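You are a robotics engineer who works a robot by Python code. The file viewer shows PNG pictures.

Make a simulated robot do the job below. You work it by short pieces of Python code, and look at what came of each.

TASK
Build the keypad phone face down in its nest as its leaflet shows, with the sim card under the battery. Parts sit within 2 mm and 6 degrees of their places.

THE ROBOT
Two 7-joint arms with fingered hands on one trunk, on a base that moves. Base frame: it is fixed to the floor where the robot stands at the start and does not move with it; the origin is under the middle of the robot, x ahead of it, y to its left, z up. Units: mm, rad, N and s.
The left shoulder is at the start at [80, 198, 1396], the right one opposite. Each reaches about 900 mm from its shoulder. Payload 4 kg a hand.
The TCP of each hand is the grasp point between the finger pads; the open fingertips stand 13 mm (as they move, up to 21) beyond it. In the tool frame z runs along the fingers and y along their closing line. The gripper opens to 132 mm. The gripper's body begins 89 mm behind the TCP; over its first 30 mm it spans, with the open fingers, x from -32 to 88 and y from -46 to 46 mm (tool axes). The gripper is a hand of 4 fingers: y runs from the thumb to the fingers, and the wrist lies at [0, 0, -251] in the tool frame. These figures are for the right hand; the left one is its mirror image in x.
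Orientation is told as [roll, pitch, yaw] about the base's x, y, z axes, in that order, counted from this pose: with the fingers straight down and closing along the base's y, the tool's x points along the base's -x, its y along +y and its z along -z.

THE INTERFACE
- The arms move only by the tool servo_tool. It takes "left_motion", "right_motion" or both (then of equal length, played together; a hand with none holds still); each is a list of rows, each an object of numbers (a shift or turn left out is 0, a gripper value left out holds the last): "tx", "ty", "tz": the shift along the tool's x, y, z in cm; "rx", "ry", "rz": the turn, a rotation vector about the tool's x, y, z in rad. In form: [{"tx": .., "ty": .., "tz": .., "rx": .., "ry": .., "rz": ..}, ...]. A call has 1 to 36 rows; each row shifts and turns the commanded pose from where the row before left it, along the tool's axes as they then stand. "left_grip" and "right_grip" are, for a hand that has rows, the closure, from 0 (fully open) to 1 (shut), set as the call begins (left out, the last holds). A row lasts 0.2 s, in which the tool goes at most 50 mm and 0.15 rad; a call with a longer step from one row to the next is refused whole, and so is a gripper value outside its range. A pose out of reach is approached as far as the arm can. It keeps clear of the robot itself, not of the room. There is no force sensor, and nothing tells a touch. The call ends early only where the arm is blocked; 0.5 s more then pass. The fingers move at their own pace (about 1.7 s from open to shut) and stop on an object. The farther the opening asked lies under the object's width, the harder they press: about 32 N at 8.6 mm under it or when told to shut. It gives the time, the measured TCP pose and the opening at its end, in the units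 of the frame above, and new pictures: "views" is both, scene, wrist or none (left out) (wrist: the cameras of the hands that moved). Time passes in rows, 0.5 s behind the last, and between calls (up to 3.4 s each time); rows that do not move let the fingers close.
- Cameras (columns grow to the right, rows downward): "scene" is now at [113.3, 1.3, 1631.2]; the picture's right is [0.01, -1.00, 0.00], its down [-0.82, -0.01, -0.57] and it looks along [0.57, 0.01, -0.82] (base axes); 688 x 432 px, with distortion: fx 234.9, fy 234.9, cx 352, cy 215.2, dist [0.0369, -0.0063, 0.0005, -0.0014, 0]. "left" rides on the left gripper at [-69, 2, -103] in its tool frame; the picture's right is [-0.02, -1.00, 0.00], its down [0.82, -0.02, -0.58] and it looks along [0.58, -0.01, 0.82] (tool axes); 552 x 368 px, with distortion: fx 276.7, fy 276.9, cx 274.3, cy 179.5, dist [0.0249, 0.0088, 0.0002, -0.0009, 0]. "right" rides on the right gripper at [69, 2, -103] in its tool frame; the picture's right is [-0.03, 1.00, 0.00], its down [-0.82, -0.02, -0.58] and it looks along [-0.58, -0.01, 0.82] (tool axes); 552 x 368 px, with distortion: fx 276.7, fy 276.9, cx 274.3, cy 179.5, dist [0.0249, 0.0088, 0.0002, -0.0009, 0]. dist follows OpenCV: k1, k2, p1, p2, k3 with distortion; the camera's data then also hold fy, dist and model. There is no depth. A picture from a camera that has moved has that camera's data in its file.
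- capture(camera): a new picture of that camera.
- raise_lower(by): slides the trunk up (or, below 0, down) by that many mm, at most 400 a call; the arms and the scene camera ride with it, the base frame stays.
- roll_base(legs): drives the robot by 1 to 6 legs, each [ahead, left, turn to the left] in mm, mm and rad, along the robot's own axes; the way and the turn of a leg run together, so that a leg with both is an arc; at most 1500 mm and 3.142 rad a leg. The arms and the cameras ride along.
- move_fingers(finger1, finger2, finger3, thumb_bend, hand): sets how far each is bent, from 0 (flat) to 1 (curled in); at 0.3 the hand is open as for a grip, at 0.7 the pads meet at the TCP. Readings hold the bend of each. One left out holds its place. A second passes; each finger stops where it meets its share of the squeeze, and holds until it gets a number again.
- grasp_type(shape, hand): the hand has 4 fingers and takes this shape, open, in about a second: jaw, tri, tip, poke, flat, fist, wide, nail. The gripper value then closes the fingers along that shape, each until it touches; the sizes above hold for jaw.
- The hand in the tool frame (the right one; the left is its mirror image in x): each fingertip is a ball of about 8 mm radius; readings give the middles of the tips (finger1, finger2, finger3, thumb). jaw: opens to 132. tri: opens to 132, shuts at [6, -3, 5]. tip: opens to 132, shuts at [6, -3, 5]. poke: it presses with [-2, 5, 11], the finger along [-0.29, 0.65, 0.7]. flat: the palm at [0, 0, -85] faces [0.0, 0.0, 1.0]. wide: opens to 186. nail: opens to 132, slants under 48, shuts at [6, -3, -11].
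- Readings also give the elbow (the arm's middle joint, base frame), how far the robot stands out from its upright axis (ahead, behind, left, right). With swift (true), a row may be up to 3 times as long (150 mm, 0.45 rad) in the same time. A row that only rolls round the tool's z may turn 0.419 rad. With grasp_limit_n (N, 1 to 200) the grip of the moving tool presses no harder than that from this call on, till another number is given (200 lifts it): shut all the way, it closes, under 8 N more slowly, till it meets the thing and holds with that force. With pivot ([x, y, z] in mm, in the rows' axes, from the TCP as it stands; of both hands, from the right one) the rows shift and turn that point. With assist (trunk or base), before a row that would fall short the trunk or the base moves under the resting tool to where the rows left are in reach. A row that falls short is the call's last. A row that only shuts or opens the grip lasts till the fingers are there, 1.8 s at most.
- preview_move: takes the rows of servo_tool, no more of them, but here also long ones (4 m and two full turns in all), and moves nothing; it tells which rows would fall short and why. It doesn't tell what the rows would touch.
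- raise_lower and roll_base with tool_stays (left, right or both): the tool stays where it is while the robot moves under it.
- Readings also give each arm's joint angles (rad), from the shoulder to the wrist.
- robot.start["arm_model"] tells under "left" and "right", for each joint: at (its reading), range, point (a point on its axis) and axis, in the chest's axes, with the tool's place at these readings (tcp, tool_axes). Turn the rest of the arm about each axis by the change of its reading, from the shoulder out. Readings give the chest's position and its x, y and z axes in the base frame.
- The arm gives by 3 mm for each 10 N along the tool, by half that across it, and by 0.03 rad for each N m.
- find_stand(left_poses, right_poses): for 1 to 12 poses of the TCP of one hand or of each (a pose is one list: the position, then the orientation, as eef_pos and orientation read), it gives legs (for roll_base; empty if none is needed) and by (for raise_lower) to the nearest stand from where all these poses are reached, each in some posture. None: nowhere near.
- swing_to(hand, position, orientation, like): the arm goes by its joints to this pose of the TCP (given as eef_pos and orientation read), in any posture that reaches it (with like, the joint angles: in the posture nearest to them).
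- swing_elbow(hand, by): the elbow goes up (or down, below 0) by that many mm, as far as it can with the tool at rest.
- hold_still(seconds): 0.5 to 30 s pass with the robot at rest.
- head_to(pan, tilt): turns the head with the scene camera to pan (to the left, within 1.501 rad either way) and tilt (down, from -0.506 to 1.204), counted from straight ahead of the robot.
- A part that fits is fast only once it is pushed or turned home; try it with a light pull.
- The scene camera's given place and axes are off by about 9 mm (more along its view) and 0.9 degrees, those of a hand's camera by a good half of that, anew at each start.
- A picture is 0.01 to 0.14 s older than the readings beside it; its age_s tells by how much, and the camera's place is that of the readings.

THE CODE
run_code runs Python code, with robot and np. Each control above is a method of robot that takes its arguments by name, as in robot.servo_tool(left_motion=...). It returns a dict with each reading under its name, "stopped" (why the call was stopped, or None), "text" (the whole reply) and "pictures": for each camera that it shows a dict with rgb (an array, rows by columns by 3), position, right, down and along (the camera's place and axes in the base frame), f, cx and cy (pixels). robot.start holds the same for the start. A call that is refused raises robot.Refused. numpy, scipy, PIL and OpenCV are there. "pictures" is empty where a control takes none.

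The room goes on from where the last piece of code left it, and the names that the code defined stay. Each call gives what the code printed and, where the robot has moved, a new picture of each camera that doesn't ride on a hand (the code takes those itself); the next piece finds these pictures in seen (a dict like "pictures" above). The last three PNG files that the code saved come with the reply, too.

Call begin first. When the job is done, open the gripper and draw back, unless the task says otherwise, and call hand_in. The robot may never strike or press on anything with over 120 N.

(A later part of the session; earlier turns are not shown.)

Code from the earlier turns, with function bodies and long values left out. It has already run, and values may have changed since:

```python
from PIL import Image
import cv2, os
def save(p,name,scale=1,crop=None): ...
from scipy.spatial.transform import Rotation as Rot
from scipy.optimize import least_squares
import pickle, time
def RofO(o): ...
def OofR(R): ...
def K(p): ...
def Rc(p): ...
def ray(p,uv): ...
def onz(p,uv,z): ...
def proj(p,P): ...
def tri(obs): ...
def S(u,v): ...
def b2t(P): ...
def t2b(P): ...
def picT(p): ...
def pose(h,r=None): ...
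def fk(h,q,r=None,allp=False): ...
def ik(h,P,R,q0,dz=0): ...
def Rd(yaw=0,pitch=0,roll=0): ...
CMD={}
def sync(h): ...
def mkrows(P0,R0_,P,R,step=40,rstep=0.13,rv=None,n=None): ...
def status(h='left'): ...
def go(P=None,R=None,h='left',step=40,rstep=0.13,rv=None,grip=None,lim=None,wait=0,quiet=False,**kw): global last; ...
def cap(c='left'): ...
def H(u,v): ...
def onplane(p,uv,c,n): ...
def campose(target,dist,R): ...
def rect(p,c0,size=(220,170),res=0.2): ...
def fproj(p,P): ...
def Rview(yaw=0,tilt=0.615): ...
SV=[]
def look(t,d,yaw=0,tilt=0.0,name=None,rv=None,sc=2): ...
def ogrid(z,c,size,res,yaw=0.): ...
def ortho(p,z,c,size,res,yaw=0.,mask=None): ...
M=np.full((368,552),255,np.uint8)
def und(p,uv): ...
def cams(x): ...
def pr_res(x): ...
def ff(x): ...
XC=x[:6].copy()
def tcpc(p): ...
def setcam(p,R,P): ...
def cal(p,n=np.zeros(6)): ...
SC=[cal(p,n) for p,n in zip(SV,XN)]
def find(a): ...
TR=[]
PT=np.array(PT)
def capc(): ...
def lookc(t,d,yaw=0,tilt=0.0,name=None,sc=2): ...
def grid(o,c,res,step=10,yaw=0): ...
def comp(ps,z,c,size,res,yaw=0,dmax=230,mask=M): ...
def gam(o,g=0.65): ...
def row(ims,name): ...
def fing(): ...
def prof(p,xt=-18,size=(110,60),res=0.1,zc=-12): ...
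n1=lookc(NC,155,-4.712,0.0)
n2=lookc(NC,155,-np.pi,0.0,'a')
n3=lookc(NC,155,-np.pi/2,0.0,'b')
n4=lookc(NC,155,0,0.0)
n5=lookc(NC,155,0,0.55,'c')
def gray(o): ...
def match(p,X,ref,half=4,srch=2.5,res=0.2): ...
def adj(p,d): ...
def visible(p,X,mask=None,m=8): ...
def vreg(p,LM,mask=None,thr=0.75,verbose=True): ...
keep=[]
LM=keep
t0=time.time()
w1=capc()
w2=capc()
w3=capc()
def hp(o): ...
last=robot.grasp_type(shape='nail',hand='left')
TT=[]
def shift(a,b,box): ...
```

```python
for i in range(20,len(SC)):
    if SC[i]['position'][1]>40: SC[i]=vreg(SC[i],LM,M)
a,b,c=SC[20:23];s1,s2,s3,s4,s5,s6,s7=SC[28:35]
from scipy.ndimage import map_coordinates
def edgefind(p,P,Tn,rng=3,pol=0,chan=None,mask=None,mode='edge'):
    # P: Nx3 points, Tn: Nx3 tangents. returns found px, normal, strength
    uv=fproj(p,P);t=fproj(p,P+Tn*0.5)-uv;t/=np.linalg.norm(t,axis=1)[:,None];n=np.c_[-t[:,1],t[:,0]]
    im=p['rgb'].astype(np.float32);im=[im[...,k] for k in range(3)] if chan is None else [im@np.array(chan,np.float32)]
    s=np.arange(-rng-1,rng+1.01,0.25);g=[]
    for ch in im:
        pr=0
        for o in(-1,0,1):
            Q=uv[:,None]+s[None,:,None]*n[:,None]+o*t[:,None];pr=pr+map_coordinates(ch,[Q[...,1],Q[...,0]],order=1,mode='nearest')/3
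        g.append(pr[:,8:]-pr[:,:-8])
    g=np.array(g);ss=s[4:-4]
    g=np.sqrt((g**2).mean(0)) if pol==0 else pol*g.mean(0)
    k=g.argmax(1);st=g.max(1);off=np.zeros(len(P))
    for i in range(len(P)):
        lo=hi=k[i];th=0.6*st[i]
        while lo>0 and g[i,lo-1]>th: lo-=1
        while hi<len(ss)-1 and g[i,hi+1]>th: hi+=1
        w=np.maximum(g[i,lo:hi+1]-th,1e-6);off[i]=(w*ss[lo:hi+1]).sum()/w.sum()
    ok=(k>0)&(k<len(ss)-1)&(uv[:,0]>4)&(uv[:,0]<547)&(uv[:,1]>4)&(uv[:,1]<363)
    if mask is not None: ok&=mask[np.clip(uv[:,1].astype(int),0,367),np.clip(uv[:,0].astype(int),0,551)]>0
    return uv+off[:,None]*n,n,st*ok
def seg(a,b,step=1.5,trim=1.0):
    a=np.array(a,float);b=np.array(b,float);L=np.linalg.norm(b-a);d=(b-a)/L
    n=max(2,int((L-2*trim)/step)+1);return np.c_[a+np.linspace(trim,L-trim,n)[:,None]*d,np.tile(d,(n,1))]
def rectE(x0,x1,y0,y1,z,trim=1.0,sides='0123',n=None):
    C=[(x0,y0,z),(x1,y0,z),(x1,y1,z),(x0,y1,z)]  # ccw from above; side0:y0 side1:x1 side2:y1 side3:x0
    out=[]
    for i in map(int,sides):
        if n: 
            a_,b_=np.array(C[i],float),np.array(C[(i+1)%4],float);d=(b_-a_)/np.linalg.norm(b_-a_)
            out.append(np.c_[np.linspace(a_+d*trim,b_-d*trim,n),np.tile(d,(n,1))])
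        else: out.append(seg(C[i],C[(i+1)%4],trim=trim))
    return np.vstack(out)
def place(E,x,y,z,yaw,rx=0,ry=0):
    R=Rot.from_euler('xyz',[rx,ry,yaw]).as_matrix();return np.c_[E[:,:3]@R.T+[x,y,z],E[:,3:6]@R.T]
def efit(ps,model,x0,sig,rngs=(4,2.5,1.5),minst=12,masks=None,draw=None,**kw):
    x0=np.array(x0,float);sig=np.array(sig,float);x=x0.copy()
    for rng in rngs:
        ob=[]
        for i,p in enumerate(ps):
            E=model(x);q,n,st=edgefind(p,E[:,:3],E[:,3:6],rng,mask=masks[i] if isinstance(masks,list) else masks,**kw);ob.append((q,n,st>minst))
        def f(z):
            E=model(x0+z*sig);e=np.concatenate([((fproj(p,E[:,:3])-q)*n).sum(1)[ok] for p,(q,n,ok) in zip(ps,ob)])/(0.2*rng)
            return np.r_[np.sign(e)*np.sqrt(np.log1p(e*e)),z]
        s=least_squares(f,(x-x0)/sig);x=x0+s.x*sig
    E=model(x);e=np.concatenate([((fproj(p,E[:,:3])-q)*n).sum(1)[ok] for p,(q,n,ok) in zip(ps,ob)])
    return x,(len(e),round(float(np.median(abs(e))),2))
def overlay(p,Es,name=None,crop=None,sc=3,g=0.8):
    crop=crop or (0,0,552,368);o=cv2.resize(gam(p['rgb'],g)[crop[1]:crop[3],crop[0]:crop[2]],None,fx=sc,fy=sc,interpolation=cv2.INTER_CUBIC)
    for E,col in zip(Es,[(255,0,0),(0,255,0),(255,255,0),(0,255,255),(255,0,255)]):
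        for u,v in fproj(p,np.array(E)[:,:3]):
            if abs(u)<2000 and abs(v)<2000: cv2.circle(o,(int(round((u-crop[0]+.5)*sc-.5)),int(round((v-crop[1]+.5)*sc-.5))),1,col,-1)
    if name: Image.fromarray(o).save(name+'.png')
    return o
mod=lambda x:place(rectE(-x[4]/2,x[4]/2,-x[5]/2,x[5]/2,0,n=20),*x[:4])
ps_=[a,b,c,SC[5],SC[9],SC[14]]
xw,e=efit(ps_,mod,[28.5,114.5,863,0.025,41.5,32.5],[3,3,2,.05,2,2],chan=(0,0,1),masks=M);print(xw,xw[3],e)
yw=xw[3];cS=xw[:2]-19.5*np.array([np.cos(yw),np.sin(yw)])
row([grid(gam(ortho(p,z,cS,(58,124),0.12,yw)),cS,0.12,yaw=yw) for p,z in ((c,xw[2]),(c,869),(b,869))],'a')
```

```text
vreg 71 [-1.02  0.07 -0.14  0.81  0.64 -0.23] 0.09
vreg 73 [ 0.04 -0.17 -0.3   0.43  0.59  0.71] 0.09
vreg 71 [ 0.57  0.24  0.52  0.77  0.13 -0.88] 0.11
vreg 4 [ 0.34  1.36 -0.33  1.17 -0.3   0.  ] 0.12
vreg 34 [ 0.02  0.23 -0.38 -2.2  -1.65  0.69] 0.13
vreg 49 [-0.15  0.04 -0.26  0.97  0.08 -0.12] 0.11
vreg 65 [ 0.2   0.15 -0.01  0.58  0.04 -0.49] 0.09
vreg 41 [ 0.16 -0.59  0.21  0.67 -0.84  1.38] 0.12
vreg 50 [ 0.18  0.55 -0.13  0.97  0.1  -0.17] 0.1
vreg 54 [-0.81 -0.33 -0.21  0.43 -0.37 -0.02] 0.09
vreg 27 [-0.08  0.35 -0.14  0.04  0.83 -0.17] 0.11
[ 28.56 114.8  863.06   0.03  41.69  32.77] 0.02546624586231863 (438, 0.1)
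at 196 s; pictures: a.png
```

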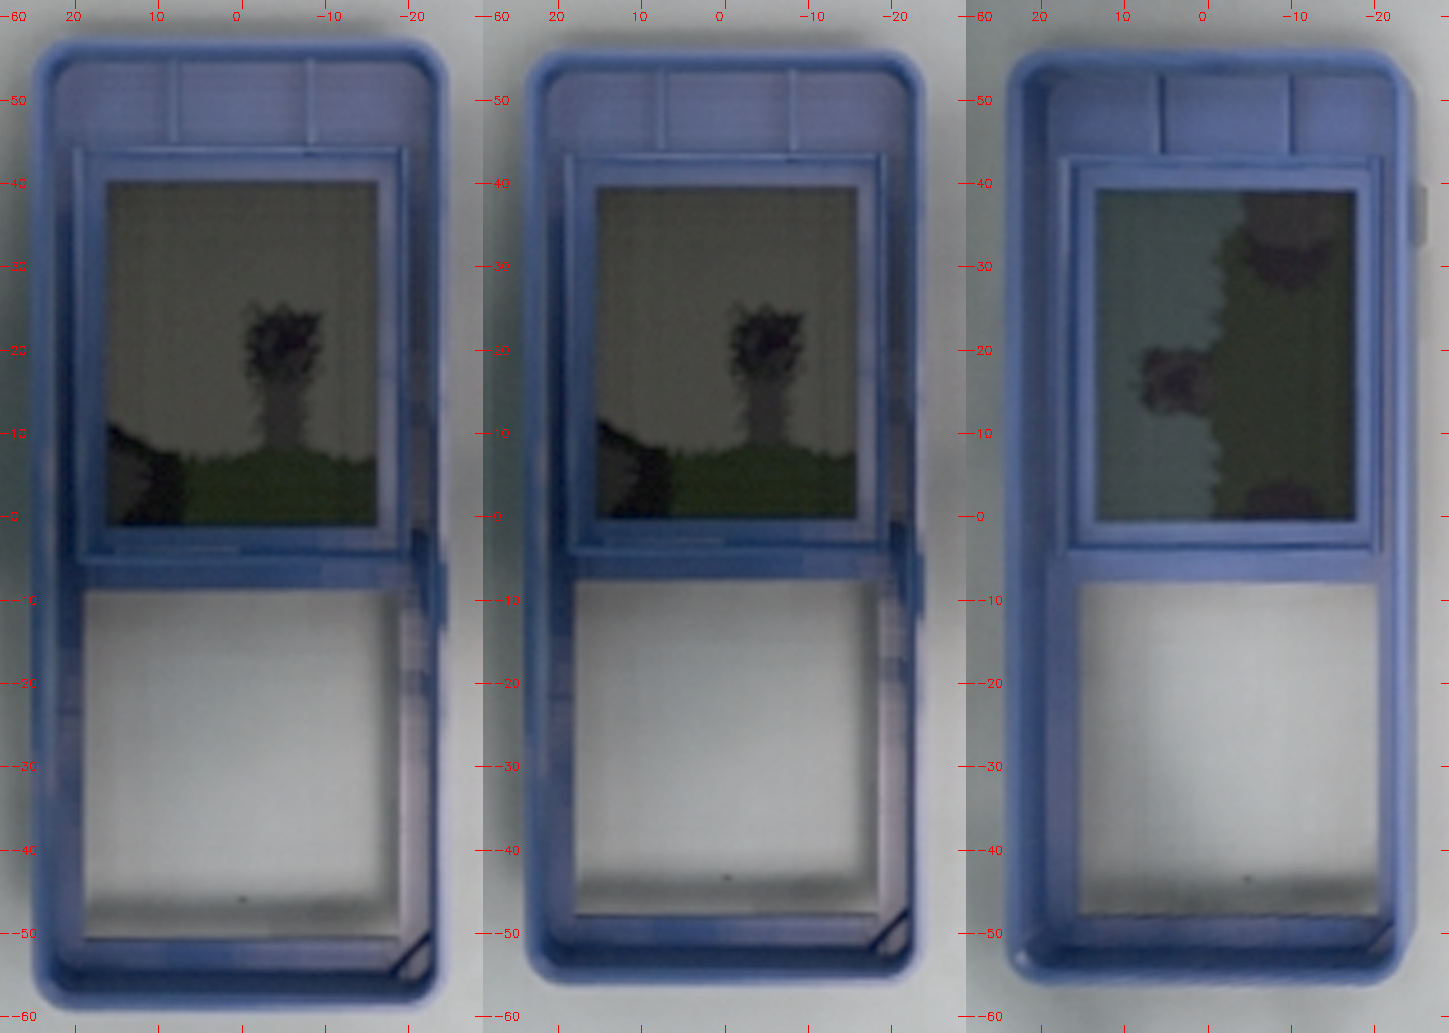

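```python
def efit(ps,model,x0,sig,rngs=(4,2.5,1.5),minst=12,masks=None,far=False,dmax=230,**kw):
    x0=np.array(x0,float);sig=np.array(sig,float);x=x0.copy()
    for rng in rngs:
        ob=[];E=model(x)
        for i,p in enumerate(ps):
            q,n,st=edgefind(p,E[:,:3],E[:,3:6],rng,mask=masks[i] if isinstance(masks,list) else masks,**kw)
            d=p['position']-E[:,:3];ok=(st>minst)&(np.linalg.norm(d,axis=1)<dmax)&(-d@Rc(p)[:,2]>30)
            if far: ok&=(d[:,0]*E[:,4]-d[:,1]*E[:,3])<3
            ob.append((q,n,ok))
        def f(z):
            E=model(x0+z*sig);e=np.concatenate([((fproj(p,E[:,:3])-q)*n).sum(1)[ok] for p,(q,n,ok) in zip(ps,ob)])/(0.2*rng)
            return np.r_[np.sign(e)*np.sqrt(np.log1p(e*e)),z]
        s=least_squares(f,(x-x0)/sig);x=x0+s.x*sig
    E=model(x);e=np.concatenate([((fproj(p,E[:,:3])-q)*n).sum(1)[ok] for p,(q,n,ok) in zip(ps,ob)])
    return x,(len(e),round(float(np.median(abs(e))),2))
MV=[p for p in SC if p['position'][1]>40]
PARTS={}
for nm,x0,tr in [('shell',[9,114.3,869,0.025,112,48],6),('disp',[-115.5,104,864.3,-0.09,46,36],2),('key',[-120,178.6,864.1,-0.02,48,43.6],6),('pcb',[11,184,862.8,0.0,108,44],6),
    ('mid',[11,256,869.8,0.05,112,48],6),('back',[12,327,865.8,-0.005,112,48],6),('bat',[-100.3,327,868,-0.15,53,34],3)]:
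    mod=lambda x:place(rectE(-x[4]/2,x[4]/2,-x[5]/2,x[5]/2,0,n=20,trim=tr),*x[:4])
    xx,e=efit(MV,mod,x0,[3,3,2,.05,2,2],rngs=(6,4,2.5,1.5),masks=M,far=True);PARTS[nm]=xx;print(nm,xx,round(xx[3],4),e)
def pv(nm,p=None,size=(58,124),res=0.12,dz=0):
    xx=PARTS[nm];o=comp(MV,xx[2]+dz,xx[:2],size,res,xx[3],dmax=200) if p is None else ortho(p,xx[2]+dz,xx[:2],size,res,xx[3])
    return grid(gam(o,0.75),xx[:2],res,yaw=1)
row([pv('pcb'),pv('mid'),pv('back')],'a')
row([pv(n,size=(56,62),res=0.12) for n in('disp','key','bat')],'b')
```

```text
shell [  8.91 114.82 869.84   0.03 109.7   46.99] 0.0251 (534, 0.23)
disp [-115.29  104.74  864.38   -0.1    45.64   35.68] -0.0993 (318, 0.13)
key [-119.43  179.18  864.61   -0.02   46.97   43.29] -0.0234 (662, 0.07)
pcb [ 10.25 184.82 862.47  -0.01 107.7   43.83] -0.0059 (606, 0.12)
mid [  9.11 256.02 867.33   0.05 111.84  47.89] 0.0541 (506, 0.09)
back [ 11.39 329.02 863.66  -0.01 112.84  47.71] -0.0079 (131, 0.12)
bat [-99.55 327.22 868.04  -0.16  50.26  29.92] -0.1599 (403, 0.08)
code16:9: RuntimeWarning: overflow encountered in cast
  G=ogrid(z,c,size,res,yaw);uv=fproj(p,G.reshape(-1,3)).astype(np.float32).reshape(G.shape[0],G.shape[1],2)
at 196 s; pictures: a.png, b.png
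```

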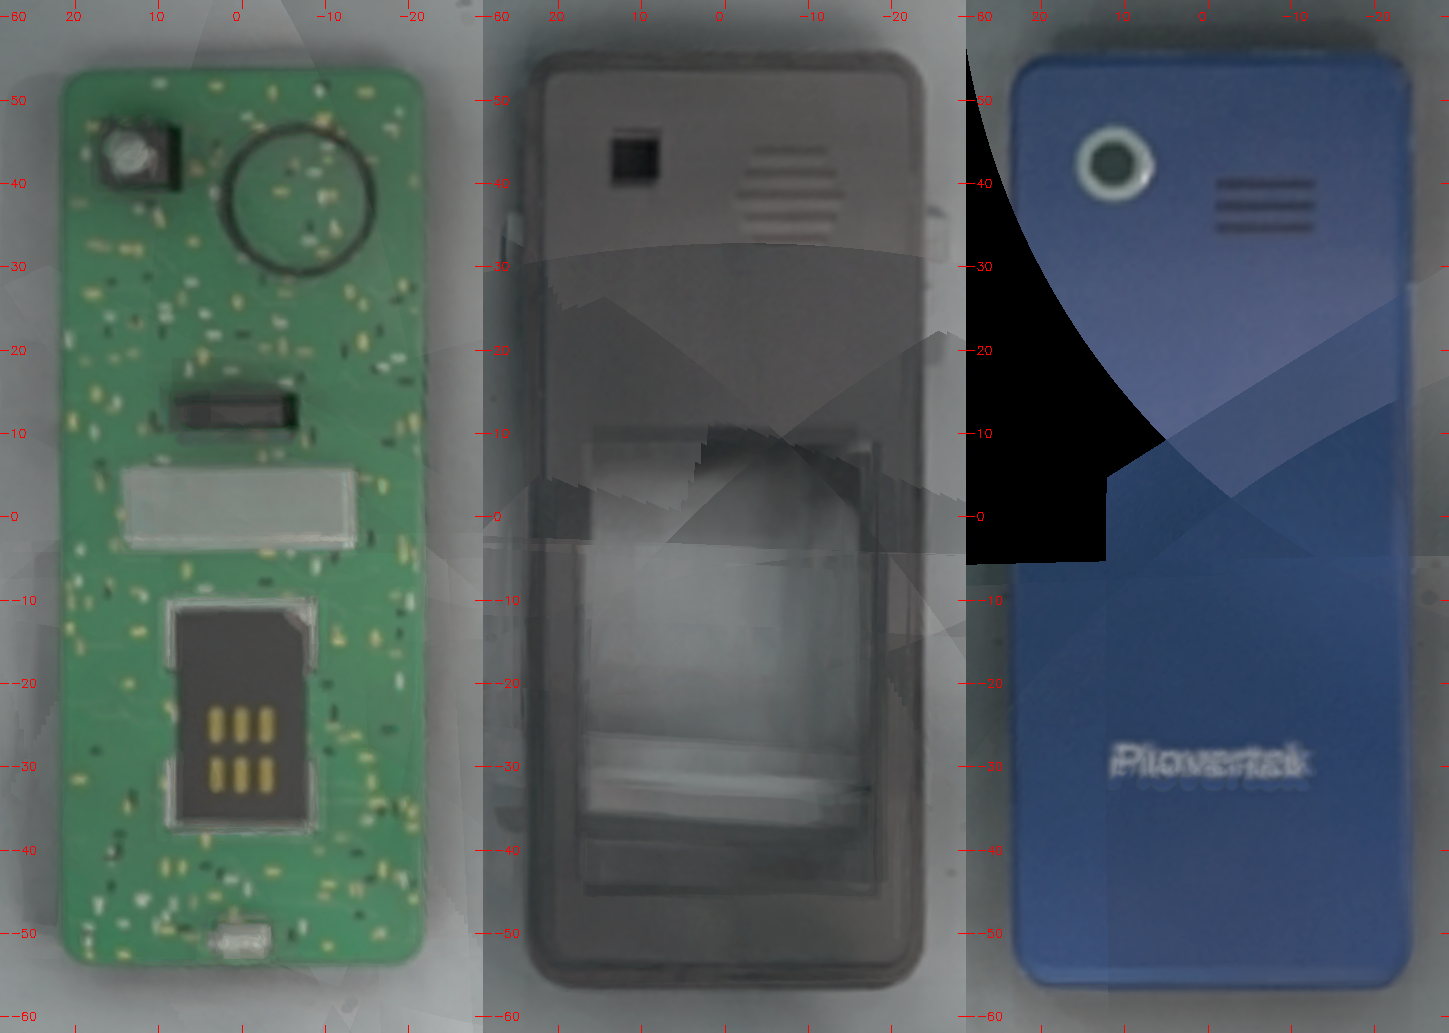

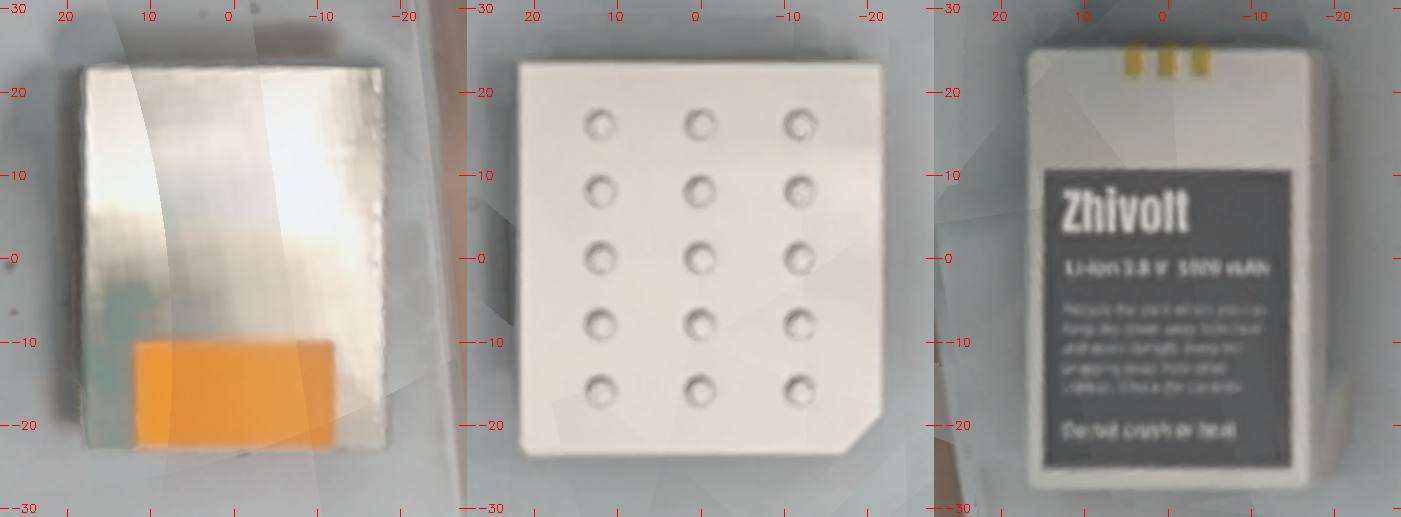

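```python
def nestE(x):
    L,W,zt,Lt,Wt,Lw,Ww,hw=x[4:12]
    E=[rectE(-L/2,L/2,-W/2,W/2,0,sides='13',n=24,trim=2)]
    for s_ in(1,-1):
        E.append(rectE(*sorted((s_*14,s_*L/2)),-W/2,W/2,0,sides='02',n=20,trim=2))
    E.append(rectE(-Lt/2,Lt/2,W/2+6,Wt/2,zt,sides='123',n=10,trim=1))
    E.append(rectE(-Lt/2,Lt/2,-Wt/2,-W/2-6,zt,sides='013',n=10,trim=1))
    return place(np.vstack(E),*x[:4])
NV=[SV and SC[0],SC[15],SC[19],n1,n2,n3,n4,n5]
xn=np.array([-63,-24,860,-0.004,138.4,75.4,-4.2,23.3,119.5,0,0,0]);sg=[2,2,2,.02,1,1,1,1,1,1,1,1]
def nestsel(p,x):
    E=nestE(x);d=p['position']-E[:,:3];out=(d[:,0]*E[:,4]-d[:,1]*E[:,3])
    return (out<2)&(out>-0.62*d[:,2])|((out<2)&(E[:,2]<858))
def nreg(p,mask=None,x=None,verbose=True,rngs=(4,2,1.2),sel=None):
    x=xn if x is None else x;E=nestE(x);ok0=nestsel(p,x);d=np.zeros(6)
    if sel is not None: ok0&=sel(E)
    for rng in rngs:
        q,n,st=edgefind(adj(p,d),E[:,:3],E[:,3:6],rng,mask=mask,chan=(0.4,0.6,0));ok=ok0&(st>15)
        def f(d):
            e=((fproj(adj(p,d),E[ok,:3])-q[ok])*n[ok]).sum(1)/(0.25*rng)
            return np.r_[np.sign(e)*np.sqrt(np.log1p(e*e)),d[:3]/0.7,d[3:]/1.2]
        s=least_squares(f,d);d=s.x
    r_=adj(p,d);e=((fproj(r_,E[ok,:3])-q[ok])*n[ok]).sum(1);r_['nE']=E[ok];r_['nq']=(q,n,ok)
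    if verbose: print('nreg',ok.sum(),d,round(float(np.median(abs(e))),2))
    return r_
for it in range(3):
    NR=[nreg(p,M,verbose=False) for p in NV]
    def f(z):
        x_=z[:12];E=nestE(x_);out=[(x_-xn)/sg]
        for i,(p,r_) in enumerate(zip(NV,NR)):
            d=z[12+6*i:18+6*i];q,n,ok=r_['nq'];e=((fproj(adj(p,d),E[ok,:3])-q[ok])*n[ok]).sum(1)/0.3
            out+=[np.sign(e)*np.sqrt(np.log1p(e*e)),d[:3]/0.3,d[3:]/0.7]
        return np.concatenate(out)
    s=least_squares(f,np.r_[xn,np.concatenate([r_['adj'] for r_ in NR])]);xn=s.x[:12];print(xn,xn[3])
NR=[nreg(p,M) for p in NV]
overlay(NR[4],[NR[4]['nE']],'a',(140,20,410,290),4)
NO=xn[:2].copy();NY=xn[3];NZ=xn[2]
row([grid(ortho(NR[-1],z,NO,(80,144),0.14,NY),NO,0.14,yaw=1) for z in(NZ,NZ+5)],'b')
```

```text
[-62.85 -24.09 859.26  -0.01 139.64  75.71  -3.81  23.61 119.45  -0.    -0.    -0.  ] -0.005814909023476986
[-62.84 -24.1  859.11  -0.01 139.79  75.79  -3.72  23.62 119.49  -0.    -0.    -0.  ] -0.005823527757771782
[-62.84 -24.1  859.09  -0.01 139.81  75.8   -3.7   23.62 119.5   -0.    -0.     0.  ] -0.005821491525088057
nreg 188 [ 0.38 -0.79  0.32 -0.18  0.7   0.78] 0.08
nreg 120 [ 0.33 -0.4  -0.34 -0.1   0.75 -0.16] 0.05
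nreg 98 [ 0.14 -0.31 -0.03  0.12  0.09  1.33] 0.06
nreg 98 [ 0.34  1.11  0.14  0.51 -0.76  1.67] 0.05
nreg 120 [-0.6   0.37  0.04  0.3   1.48 -0.14] 0.05
nreg 98 [-0.28  0.71 -0.94 -0.37  0.36 -1.02] 0.05
nreg 120 [-0.56 -0.17  0.14  0.12  0.17 -0.23] 0.04
nreg 188 [ 0.42 -0.41  0.79 -0.47 -0.11 -1.5 ] 0.06
at 196 s; pictures: a.png, b.png
```

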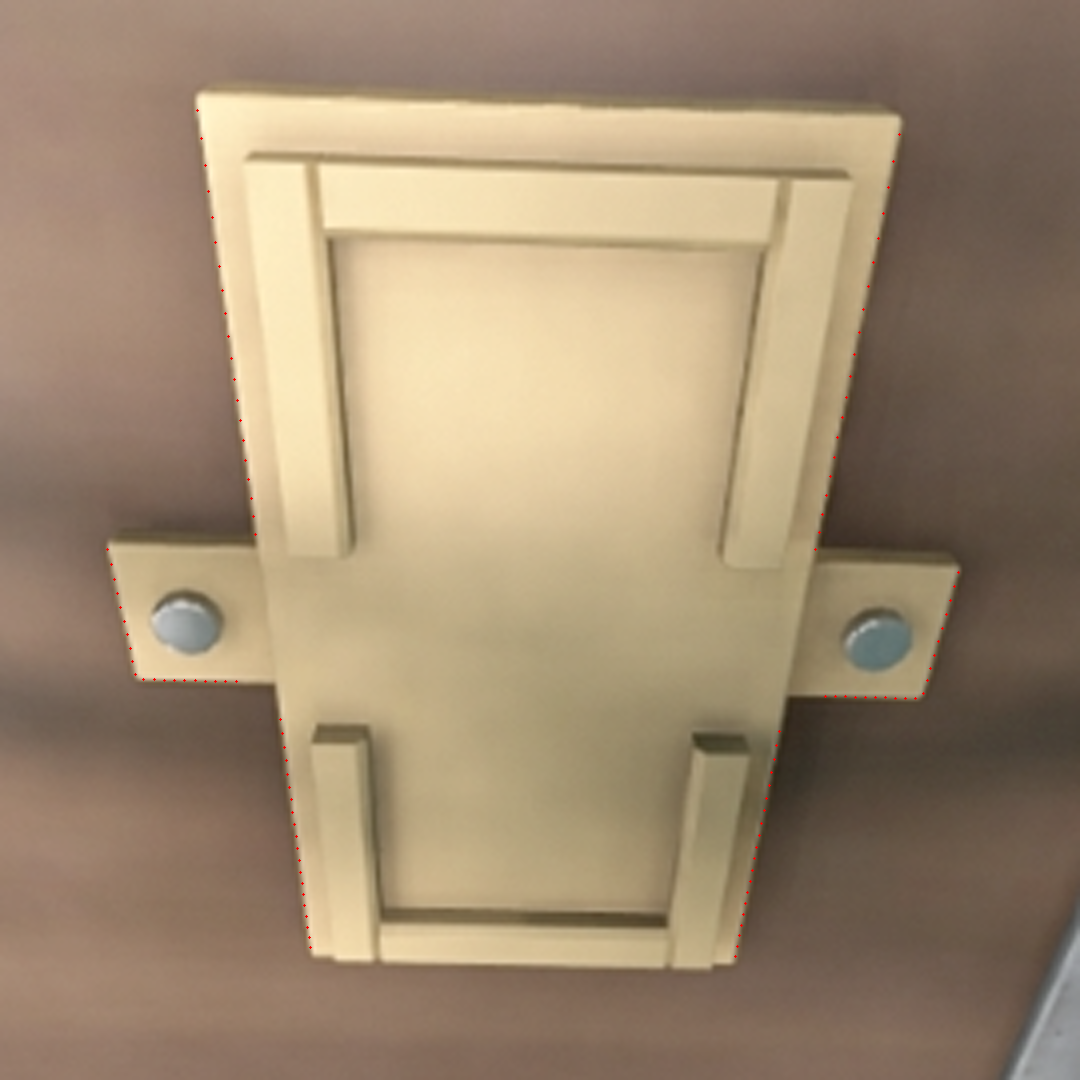

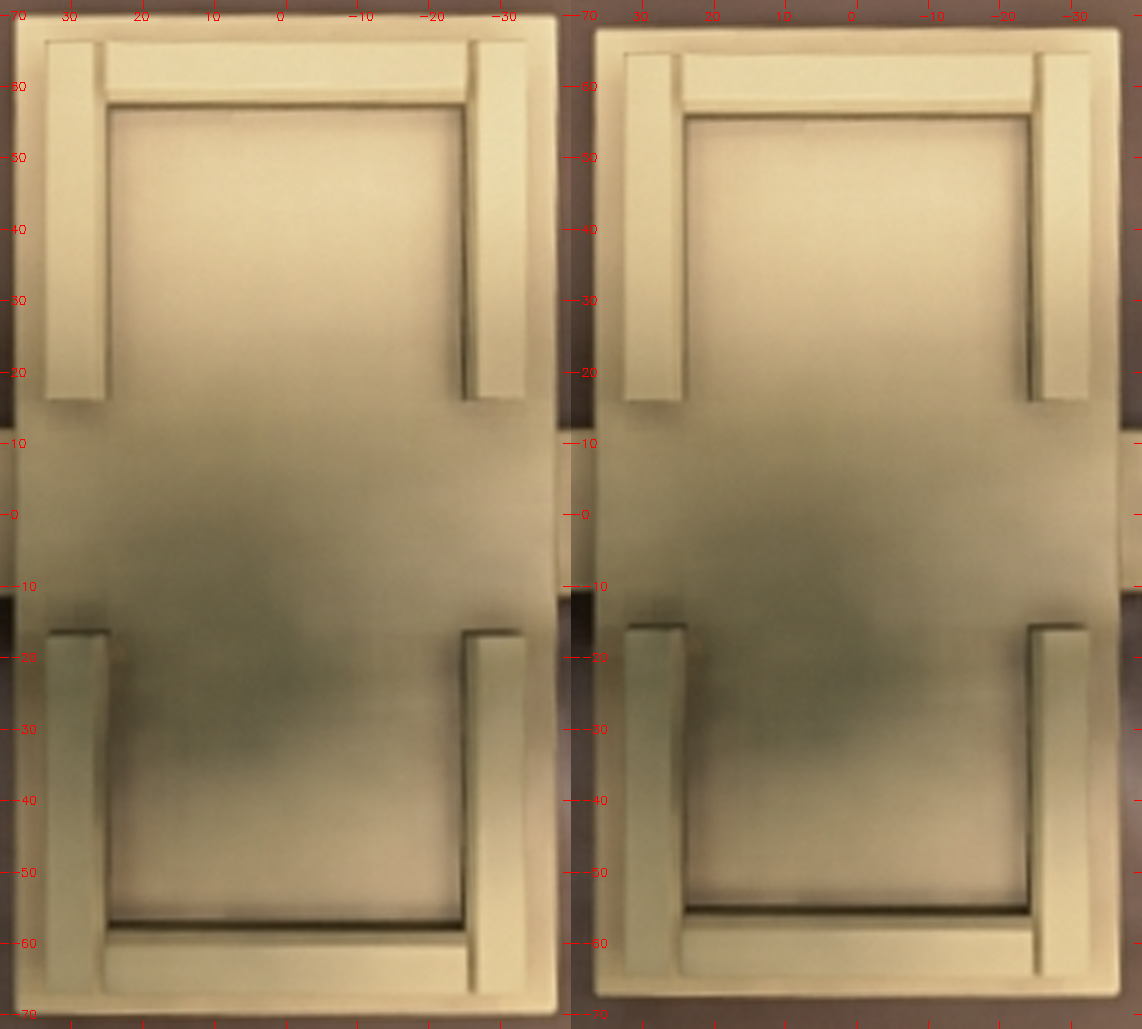

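```python
def fmask(p,rad=11.5):
    m=np.full((368,552),255,np.uint8);P,R=p['T']
    for t in p['tips']:
        s_=np.sign(t[1]);y,z=abs(t[1]),t[2]
        ang=np.interp(z,[-11,-9,5],[np.interp(y,[14,30],[.36,.47]),.55,.8]);d=np.array([y+24.5*np.cos(ang),z-24.5*np.sin(ang)]);b_=np.array([30.4,-90.5])
        D=np.linalg.norm(d-b_);a_=np.arccos(np.clip((49.8**2+D*D-35**2)/(2*49.8*D),-1,1));th=np.arctan2(d[0]-b_[0],d[1]-b_[1])+a_
        mj=b_+49.8*np.array([np.sin(th),np.cos(th)]);ch=[np.array([y,z]),d,mj,b_]
        for k in range(3):
            for f_ in np.linspace(0,1,12):
                c_=ch[k]*(1-f_)+ch[k+1]*f_;X=P+R@np.array([18*np.sign(t[0]),s_*c_[0],c_[1]]);Q=(X-p['position'])@Rc(p)
                if Q[2]>20 and np.hypot(Q[0],Q[1])<1.6*Q[2]:
                    uv=fproj(p,X)[0];cv2.circle(m,(int(uv[0]),int(uv[1])),int((rad+1.5*k)*277*np.linalg.norm(Q)/Q[2]**2),0,-1)
    m[:3]=0;m[-3:]=0;m[:,:3]=0;m[:,-3:]=0
    return m
def mreg(p,verbose=False): return vreg(p,LM,cv2.erode(fmask(p),np.ones((15,15),np.uint8)),verbose=verbose)
def rerr(R,R2): return Rot.from_matrix(R@R2.T).as_rotvec()
def fine(P,R,reg,tol=(.4,.4,.4),rtol=0.004,n=12,gain=0.7,verbose=True):
    P=np.array(P,float)
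    for i in range(n):
        p=reg(capc());e=P-p['T'][0];w=rerr(R,p['T'][1])
        if verbose: print('  fine',i,e,w*1000)
        if (abs(e)<np.array(tol)).all() and abs(w).max()<rtol: return p
        if i==n-1: break
        g_=1.0 if i==0 else gain
        go(CMD['left'][0]+g_*e,Rot.from_rotvec(w*g_*(abs(w)>rtol/2)).as_matrix()@CMD['left'][1],wait=1,step=8,quiet=True)
    print('  not converged');return p
def wgrip(w): return 1-w/132.
SH=np.array([8.96,114.3]);SHY=0.0255
Rg=Rd(-np.pi+SHY)
go([40,60,900],Rg);go([*SH,885],Rg,grip=wgrip(47),wait=4);fing()
p=fine([*SH,873],Rg,mreg,tol=(.6,.6,.8))
o=p['rgb'].copy();m=fmask(p);o[cv2.Canny(m,50,100)>0]=(255,0,0);Image.fromarray(cv2.resize(o,None,fx=2,fy=2,interpolation=cv2.INTER_CUBIC)).save('a.png')
```

```text
left P=[ 42.33  59.59 901.3 ] rpy=[0.0, 0.004, -3.121] w=26.7 err=[ 2.33 -0.41  1.3 ] rerr=[0.0, -0.004, -0.005] q=[-0.169, 0.077, 0.84, 0.756, 0.689, -2.053, -0.695] stop=None
left P=[ 10.75 113.3  884.9 ] rpy=[0.0, 0.004, -3.121] w=48.1 err=[ 1.79 -1.   -0.1 ] rerr=[0.0, -0.004, -0.005] q=[-0.061, -0.087, 0.892, 0.871, 0.691, -2.056, -0.801] stop=None
nail 48.1 [0.59, 0.6, 0.59, 0.42] [[-18.0, 32.2, -10.2], [18.0, 31.3, -11.7], [18.3, -30.4, -10.8], [-17.6, -30.7, -11.7]]
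  fine 0 [ -1.06   1.26 -12.45] [-1.61  2.98  3.12]
  fine 1 [ 0.59 -0.75  0.82] [-1.8   0.54  2.98]
  fine 2 [0.52 0.48 0.35] [-1.31 -0.23 -6.1 ]
  fine 3 [-0.35 -0.31  0.21] [-3.91 -0.03  3.28]
at 200 s; pictures: scene, a.png
```

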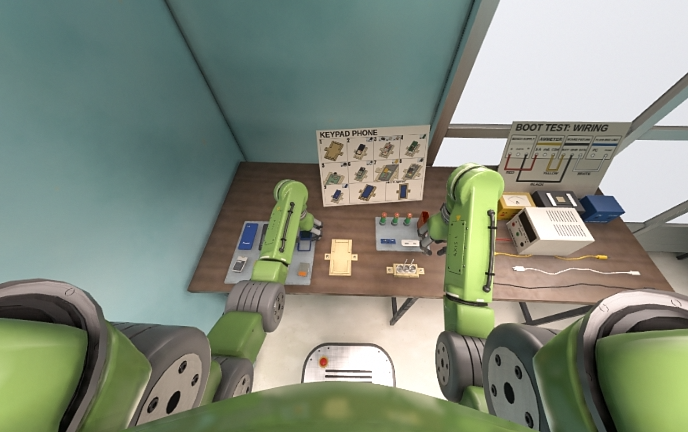

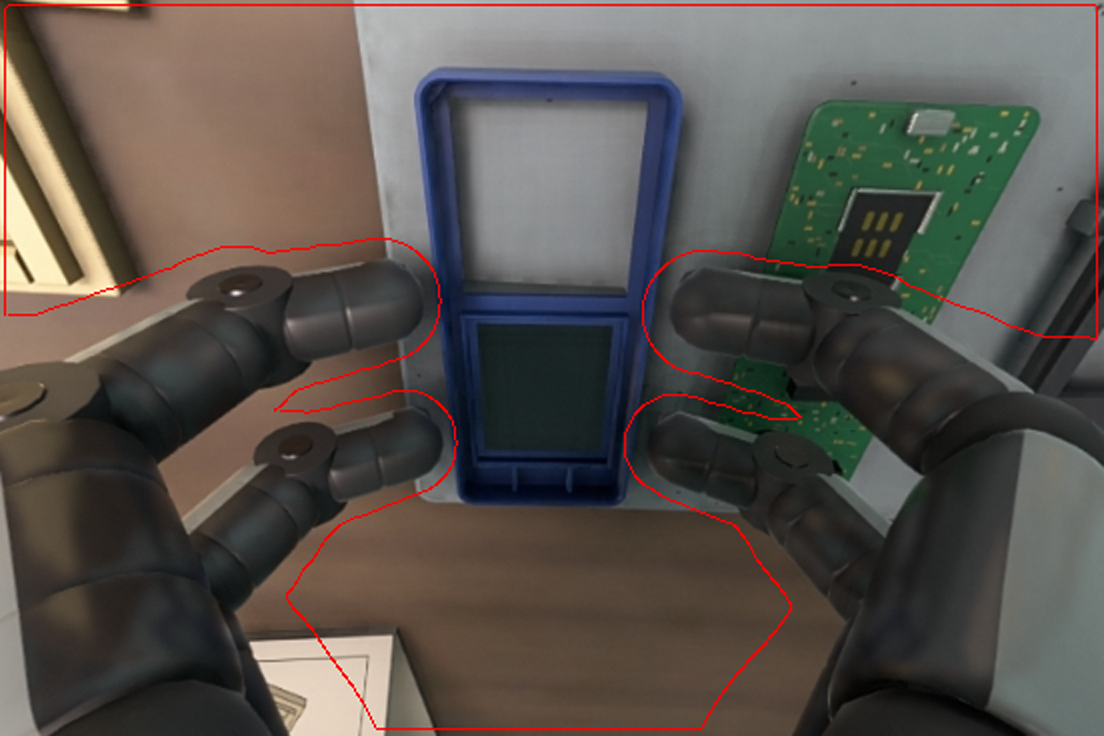

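```python
p0=fine([*SH,865.3],Rg,mreg,tol=(.6,.6,.35))
go(grip=1,lim=5,wait=6);fing()
p1=mreg(capc(),True);print(p1['T'][0])
cr=(150,20,400,270)
row([overlay(p0,[],crop=cr,sc=2.8),overlay(p1,[],crop=cr,sc=2.8)],'a')
```

```text
fine 0 [-0.35 -0.31 -7.49] [-4.05 -0.02  3.2 ]
  fine 1 [ 0.94 -0.36  0.78] [ 4.86 -4.39 -6.96]
  fine 2 [1.05 0.   0.71] [ 2.85 -4.61 -4.41]
  fine 3 [-0.22  0.22 -0.4 ] [1.13 5.84 6.69]
  fine 4 [-1.29 -0.27 -0.37] [ 3.23 -1.1   0.54]
  fine 5 [0.64 0.01 0.26] [ 2.09 -3.28  0.75]
  fine 6 [ 0.74  0.19 -0.08] [-6.22 -2.14  2.38]
  fine 7 [ 0.73  0.22 -0.54] [0.42 6.87 2.09]
  fine 8 [-0.79  0.43 -0.22] [ 2.75 -4.89  1.24]
  fine 9 [-0.59 -0.58 -0.52] [ 2.4  -2.3   1.48]
  fine 10 [ 0.64 -0.59  0.44] [-6.64  4.18  1.78]
  fine 11 [0.37 0.53 0.05] [-0.25  3.48  1.25]
left P=[  8.79 114.28 867.2 ] rpy=[0.002, 0.003, -3.116] w=40.7 err=[-0.85 -0.26  1.27] rerr=[-0.002, -0.003, -0.004] q=[-0.058, -0.073, 0.841, 0.86, 0.654, -1.984, -0.84] stop=None
nail 40.7 [0.61, 0.62, 0.62, 0.46] [[-18.6, 28.7, -9.5], [17.8, 27.7, -11.4], [17.6, -28.6, -11.2], [-17.9, -29.0, -10.6]]
vreg 23 [ 0.03  0.52  0.53  0.74 -0.21  0.67] 0.11
[  8.67 113.91 865.56]
at 209 s; pictures: scene, a.png
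```

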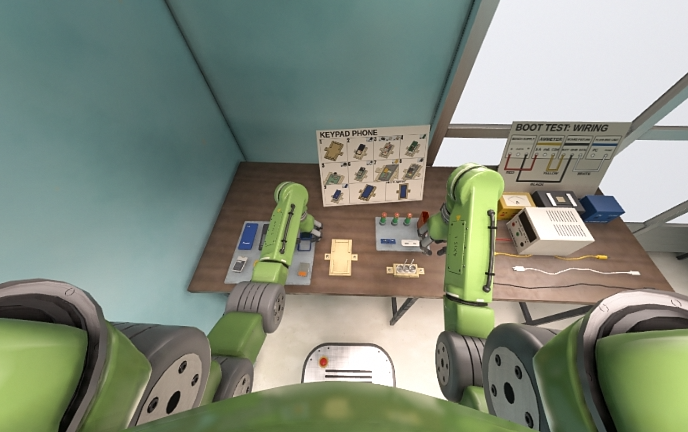

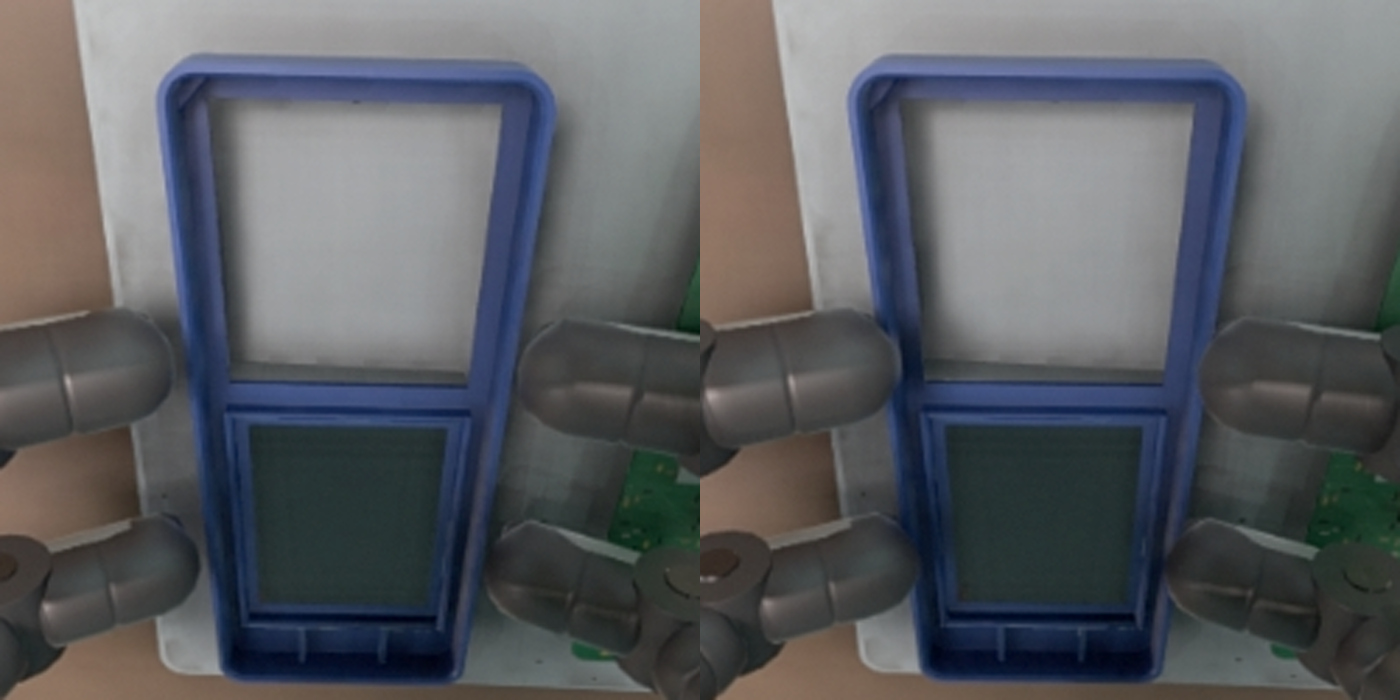

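```python
def shellE():
    return np.vstack([rectE(-1.25,40.45,-16.4,16.4,1.15,trim=1.5),rectE(-50.4,-8.7,-19,19,1.15,sides='3',trim=2),rectE(-50.4,-12,-19,19,0.6,sides='02',trim=2),
        rectE(-56,56,-24,24,6.8,sides='02',trim=6)[::2]])
SHE=shellE()
def pfit(p,E,x0,sig=(3,3,2,.05,.03,.03),mask='f',**kw):
    m=fmask(p,9.5) if isinstance(mask,str) else mask
    return efit([p],lambda x:place(E,*x),x0,sig,masks=m,**kw)
def inhand(p,x):
    P,R=p['T'];return R.T@(np.array(x[:3])-P),R.T@Rot.from_euler('xyz',[x[4],x[5],x[3]]).as_matrix()
def fromhand(p,ih):
    P,R=p['T'];e=Rot.from_matrix(R@ih[1]).as_euler('xyz');return np.r_[P+R@ih[0],e[2],e[0],e[1]]
def pp(x): return f"xyz={np.array(x[:3])} yaw,rx,ry(mrad)={np.array(x[3:6])*1000}"
x_,e=pfit(p0,SHE,[*SH,861.9,SHY,0,0]);print(pp(x_),e)
x_,e=pfit(p1,SHE,[*SH,861.9,SHY,0,0]);print(pp(x_),e);ih=inhand(p1,x_);print(ih[0])
go(CMD['left'][0]+[0,0,24],step=8,wait=1);fing()
p2=capc();x_,e=pfit(p2,SHE,fromhand(p2,ih));print(pp(x_),e);ih=inhand(p2,x_);print(ih[0])
overlay(p2,[place(SHE,*x_)],'a',cr,4)
```

```text
xyz=[  8.97 114.52 862.61] yaw,rx,ry(mrad)=[ 32.28  17.84 -39.51] (171, 0.22)
xyz=[  9.04 113.99 862.74] yaw,rx,ry(mrad)=[ 39.16  10.19 -37.2 ] (155, 0.24)
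[ 0.37 -0.07  2.82]
left P=[  8.65 115.08 888.3 ] rpy=[0.001, 0.003, -3.117] w=40.7 err=[-0.98  0.53 -1.63] rerr=[-0.001, -0.003, -0.005] q=[-0.056, -0.098, 0.895, 0.895, 0.707, -2.08, -0.791] stop=None
nail 40.7 [0.61, 0.62, 0.62, 0.46] [[-18.6, 28.7, -9.5], [17.8, 27.7, -11.4], [18.9, -28.1, -10.1], [-17.9, -29.0, -10.6]]
xyz=[  8.21 115.4  884.55] yaw,rx,ry(mrad)=[ 30.34  -4.27 -38.11] (157, 0.15)
[0.2  0.06 2.81]
at 210 s; pictures: scene, a.png
```

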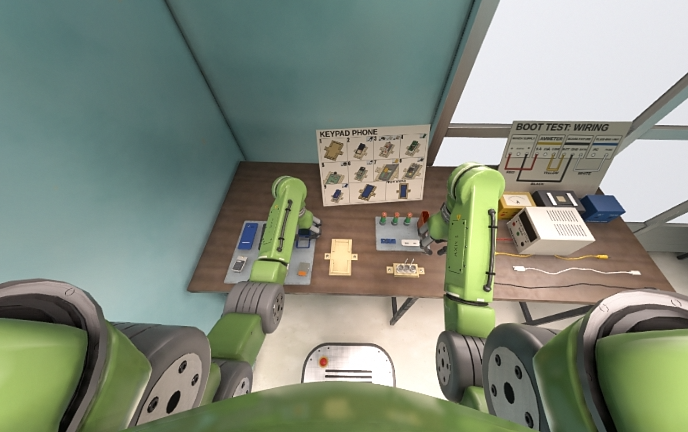

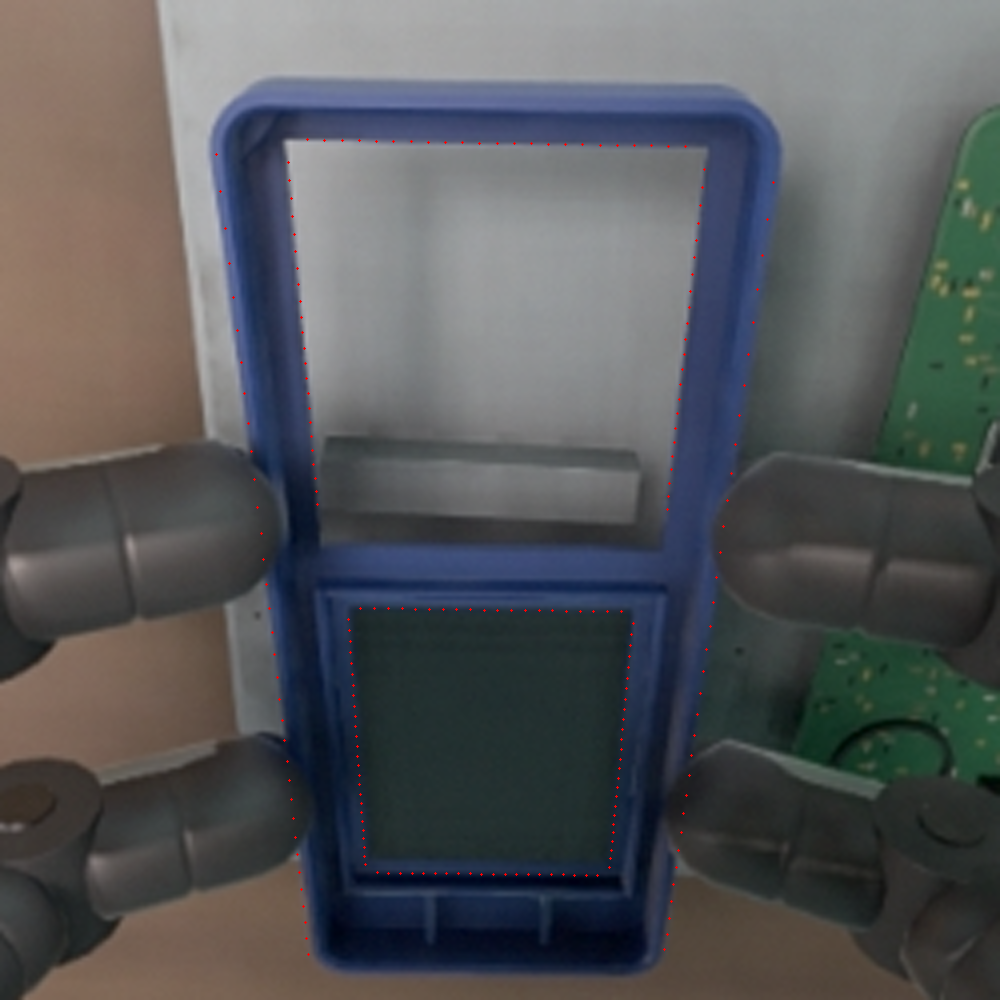

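```python
def rev(E): E=E.copy();E[:,3:6]*=-1;return E
SHE=np.vstack([rectE(-1.25,40.45,-16.4,16.4,1.15,trim=1.5),rectE(-50.4,-8.7,-19,19,1.15,sides='3',trim=2),rectE(-50.4,-12,-19,19,0.6,sides='02',trim=2),
        rev(rectE(-56,56,-24,24,6.8,sides='02',trim=6)[::2])])
SK=dict(chan=(-1,0,1),pol=1,minst=6)
for q in (p0,p1):
    x_,e=pfit(q,SHE,[*SH,861.9,SHY,0,0],**SK);print(pp(x_),e)
x_,e=pfit(p1,SHE,[*SH,861.9,SHY,0,0],sig=(3,3,.1,.05,.002,.002),**SK);print(pp(x_),e);ih=inhand(p1,x_);print(ih[0])
x_,e=pfit(p2,SHE,fromhand(p2,ih),**SK);print(pp(x_),e,'pred',pp(fromhand(p2,ih)))
x_,e=pfit(p2,SHE,fromhand(p2,ih),sig=(3,3,.1,.05,.002,.002),**SK);print(pp(x_),e);ih=inhand(p2,x_);print(ih[0])
def tcpfor(ih,x):
    R=Rot.from_euler('xyz',[x[4],x[5],x[3]]).as_matrix()@ih[1].T;return np.array(x[:3])-R@ih[0],R
P,R=tcpfor(ih,[*NO,NZ+25,NY,0,0]);print(P,OofR(R))
go(P+[0,0,5],R,step=25);go(P-[0,0,15],R,step=8,wait=2)
p=capc();p=nreg(p,fmask(p));x_,e=pfit(p,SHE,fromhand(p,ih),sig=(3,3,.1,.05,.002,.002),**SK);print(pp(x_),e,'pred',pp(fromhand(p,ih)))
overlay(p,[place(SHE,*x_),p['nE']],'a',(130,0,420,290),3.5)
```

```text
xyz=[  8.59 114.41 862.15] yaw,rx,ry(mrad)=[24.73 -0.81 -0.2 ] (218, 0.21)
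xyz=[  8.68 113.9  862.19] yaw,rx,ry(mrad)=[33.4   6.17  2.16] (202, 0.2)
xyz=[  8.75 113.92 862.03] yaw,rx,ry(mrad)=[32.77  0.55 -0.3 ] (202, 0.15)
[ 0.06 -0.01  3.53]
xyz=[  7.95 115.42 884.  ] yaw,rx,ry(mrad)=[32.93  4.36  3.53] (202, 0.17) pred xyz=[  8.08 115.47 883.84] yaw,rx,ry(mrad)=[31.89 -2.   -0.82]
xyz=[  7.98 115.43 883.91] yaw,rx,ry(mrad)=[32.78 -1.15  1.62] (202, 0.16)
[-0.03  0.02  3.45]
[-62.83 -24.08 887.54] [0.   0.01 3.13]
left P=[-62.68 -21.11 888.6 ] rpy=[0.004, 0.009, 3.127] w=40.7 err=[ 0.15  2.97 -3.94] rerr=[-0.003, -0.003, 0.001] q=[-0.415, -0.297, 1.028, 0.97, 0.71, -2.089, -0.463] stop=None
left P=[-61.89 -23.06 869.3 ] rpy=[0.004, 0.008, 3.127] w=40.7 err=[ 0.94  1.02 -3.24] rerr=[-0.003, -0.002, 0.001] q=[-0.417, -0.278, 0.977, 0.958, 0.675, -2.023, -0.497] stop=None
nreg 43 [0.01 1.39 0.02 0.52 0.54 0.16] 0.09
xyz=[-62.9  -23.92 866.4 ] yaw,rx,ry(mrad)=[-5.34 -2.8   1.44] (202, 0.19) pred xyz=[-62.97 -23.92 866.45] yaw,rx,ry(mrad)=[-3.61 -2.68 -0.12]
at 213 s; pictures: scene, a.png
```

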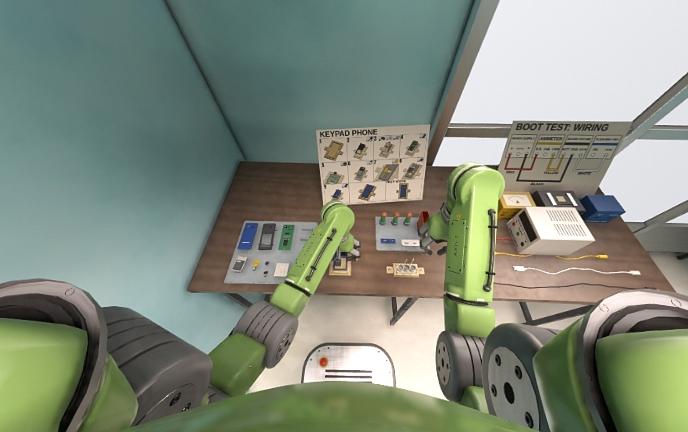

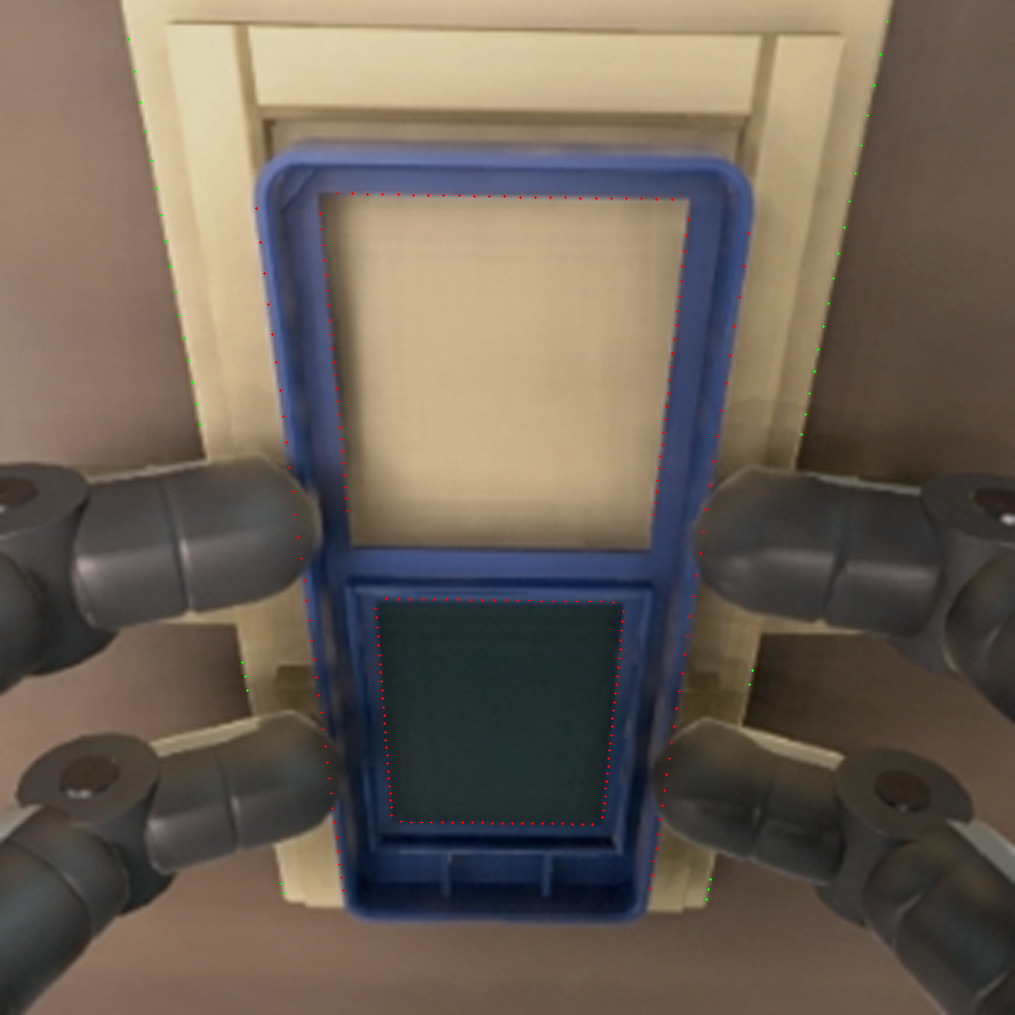

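```python
xnn=[*NO,NZ,NY]
for nm,ps_,sd in (('near',[NR[4],NR[1]],'3'),('far',[NR[6]],'1')):
    for r_ in ps_:
        print(nm,efit([r_],lambda x:place(rectE(-x[0],x[0],-22,22,5,sides=sd),*xnn),[58],[1],rngs=(2,1.5),chan=(.4,.6,0),pol=1,minst=5),
          efit([r_],lambda x:place(rev(rectE(-x[0],x[0],-22,22,5,sides=sd)),*xnn),[64.5],[1],rngs=(2,1.5),chan=(.4,.6,0),pol=1,minst=5))
for r_ in (NR[3],NR[5]):
    print(efit([r_],lambda x:place(rectE(20,55,-x[0],x[0],5,sides='2' if r_ is NR[3] else '0'),*xnn),[32.5],[1],rngs=(2,1.5),chan=(.4,.6,0),pol=-1,minst=5))
    print(efit([r_],lambda x:place(rectE(20,55,-32.5,32.5,x[0],sides='2' if r_ is NR[3] else '0'),*xnn),[5],[1],rngs=(2,1.5),chan=(.4,.6,0),pol=-1,minst=5))
row([grid(ortho(q,NZ+5,NO+[-55,0],(80,40),0.1,NY),NO,0.1,yaw=1) for q in (NR[4],)],'a')
```

```text
near (array([57.56]), (29, 0.04)) (array([64.19]), (29, 0.02))
near (array([57.59]), (29, 0.04)) (array([64.16]), (29, 0.02))
far (array([57.71]), (29, 0.09)) (array([64.28]), (29, 0.07))
(array([32.21]), (23, 0.06))
(array([5.67]), (23, 0.06))
(array([32.26]), (23, 0.02))
(array([5.5]), (23, 0.02))
at 213 s; pictures: a.png
```

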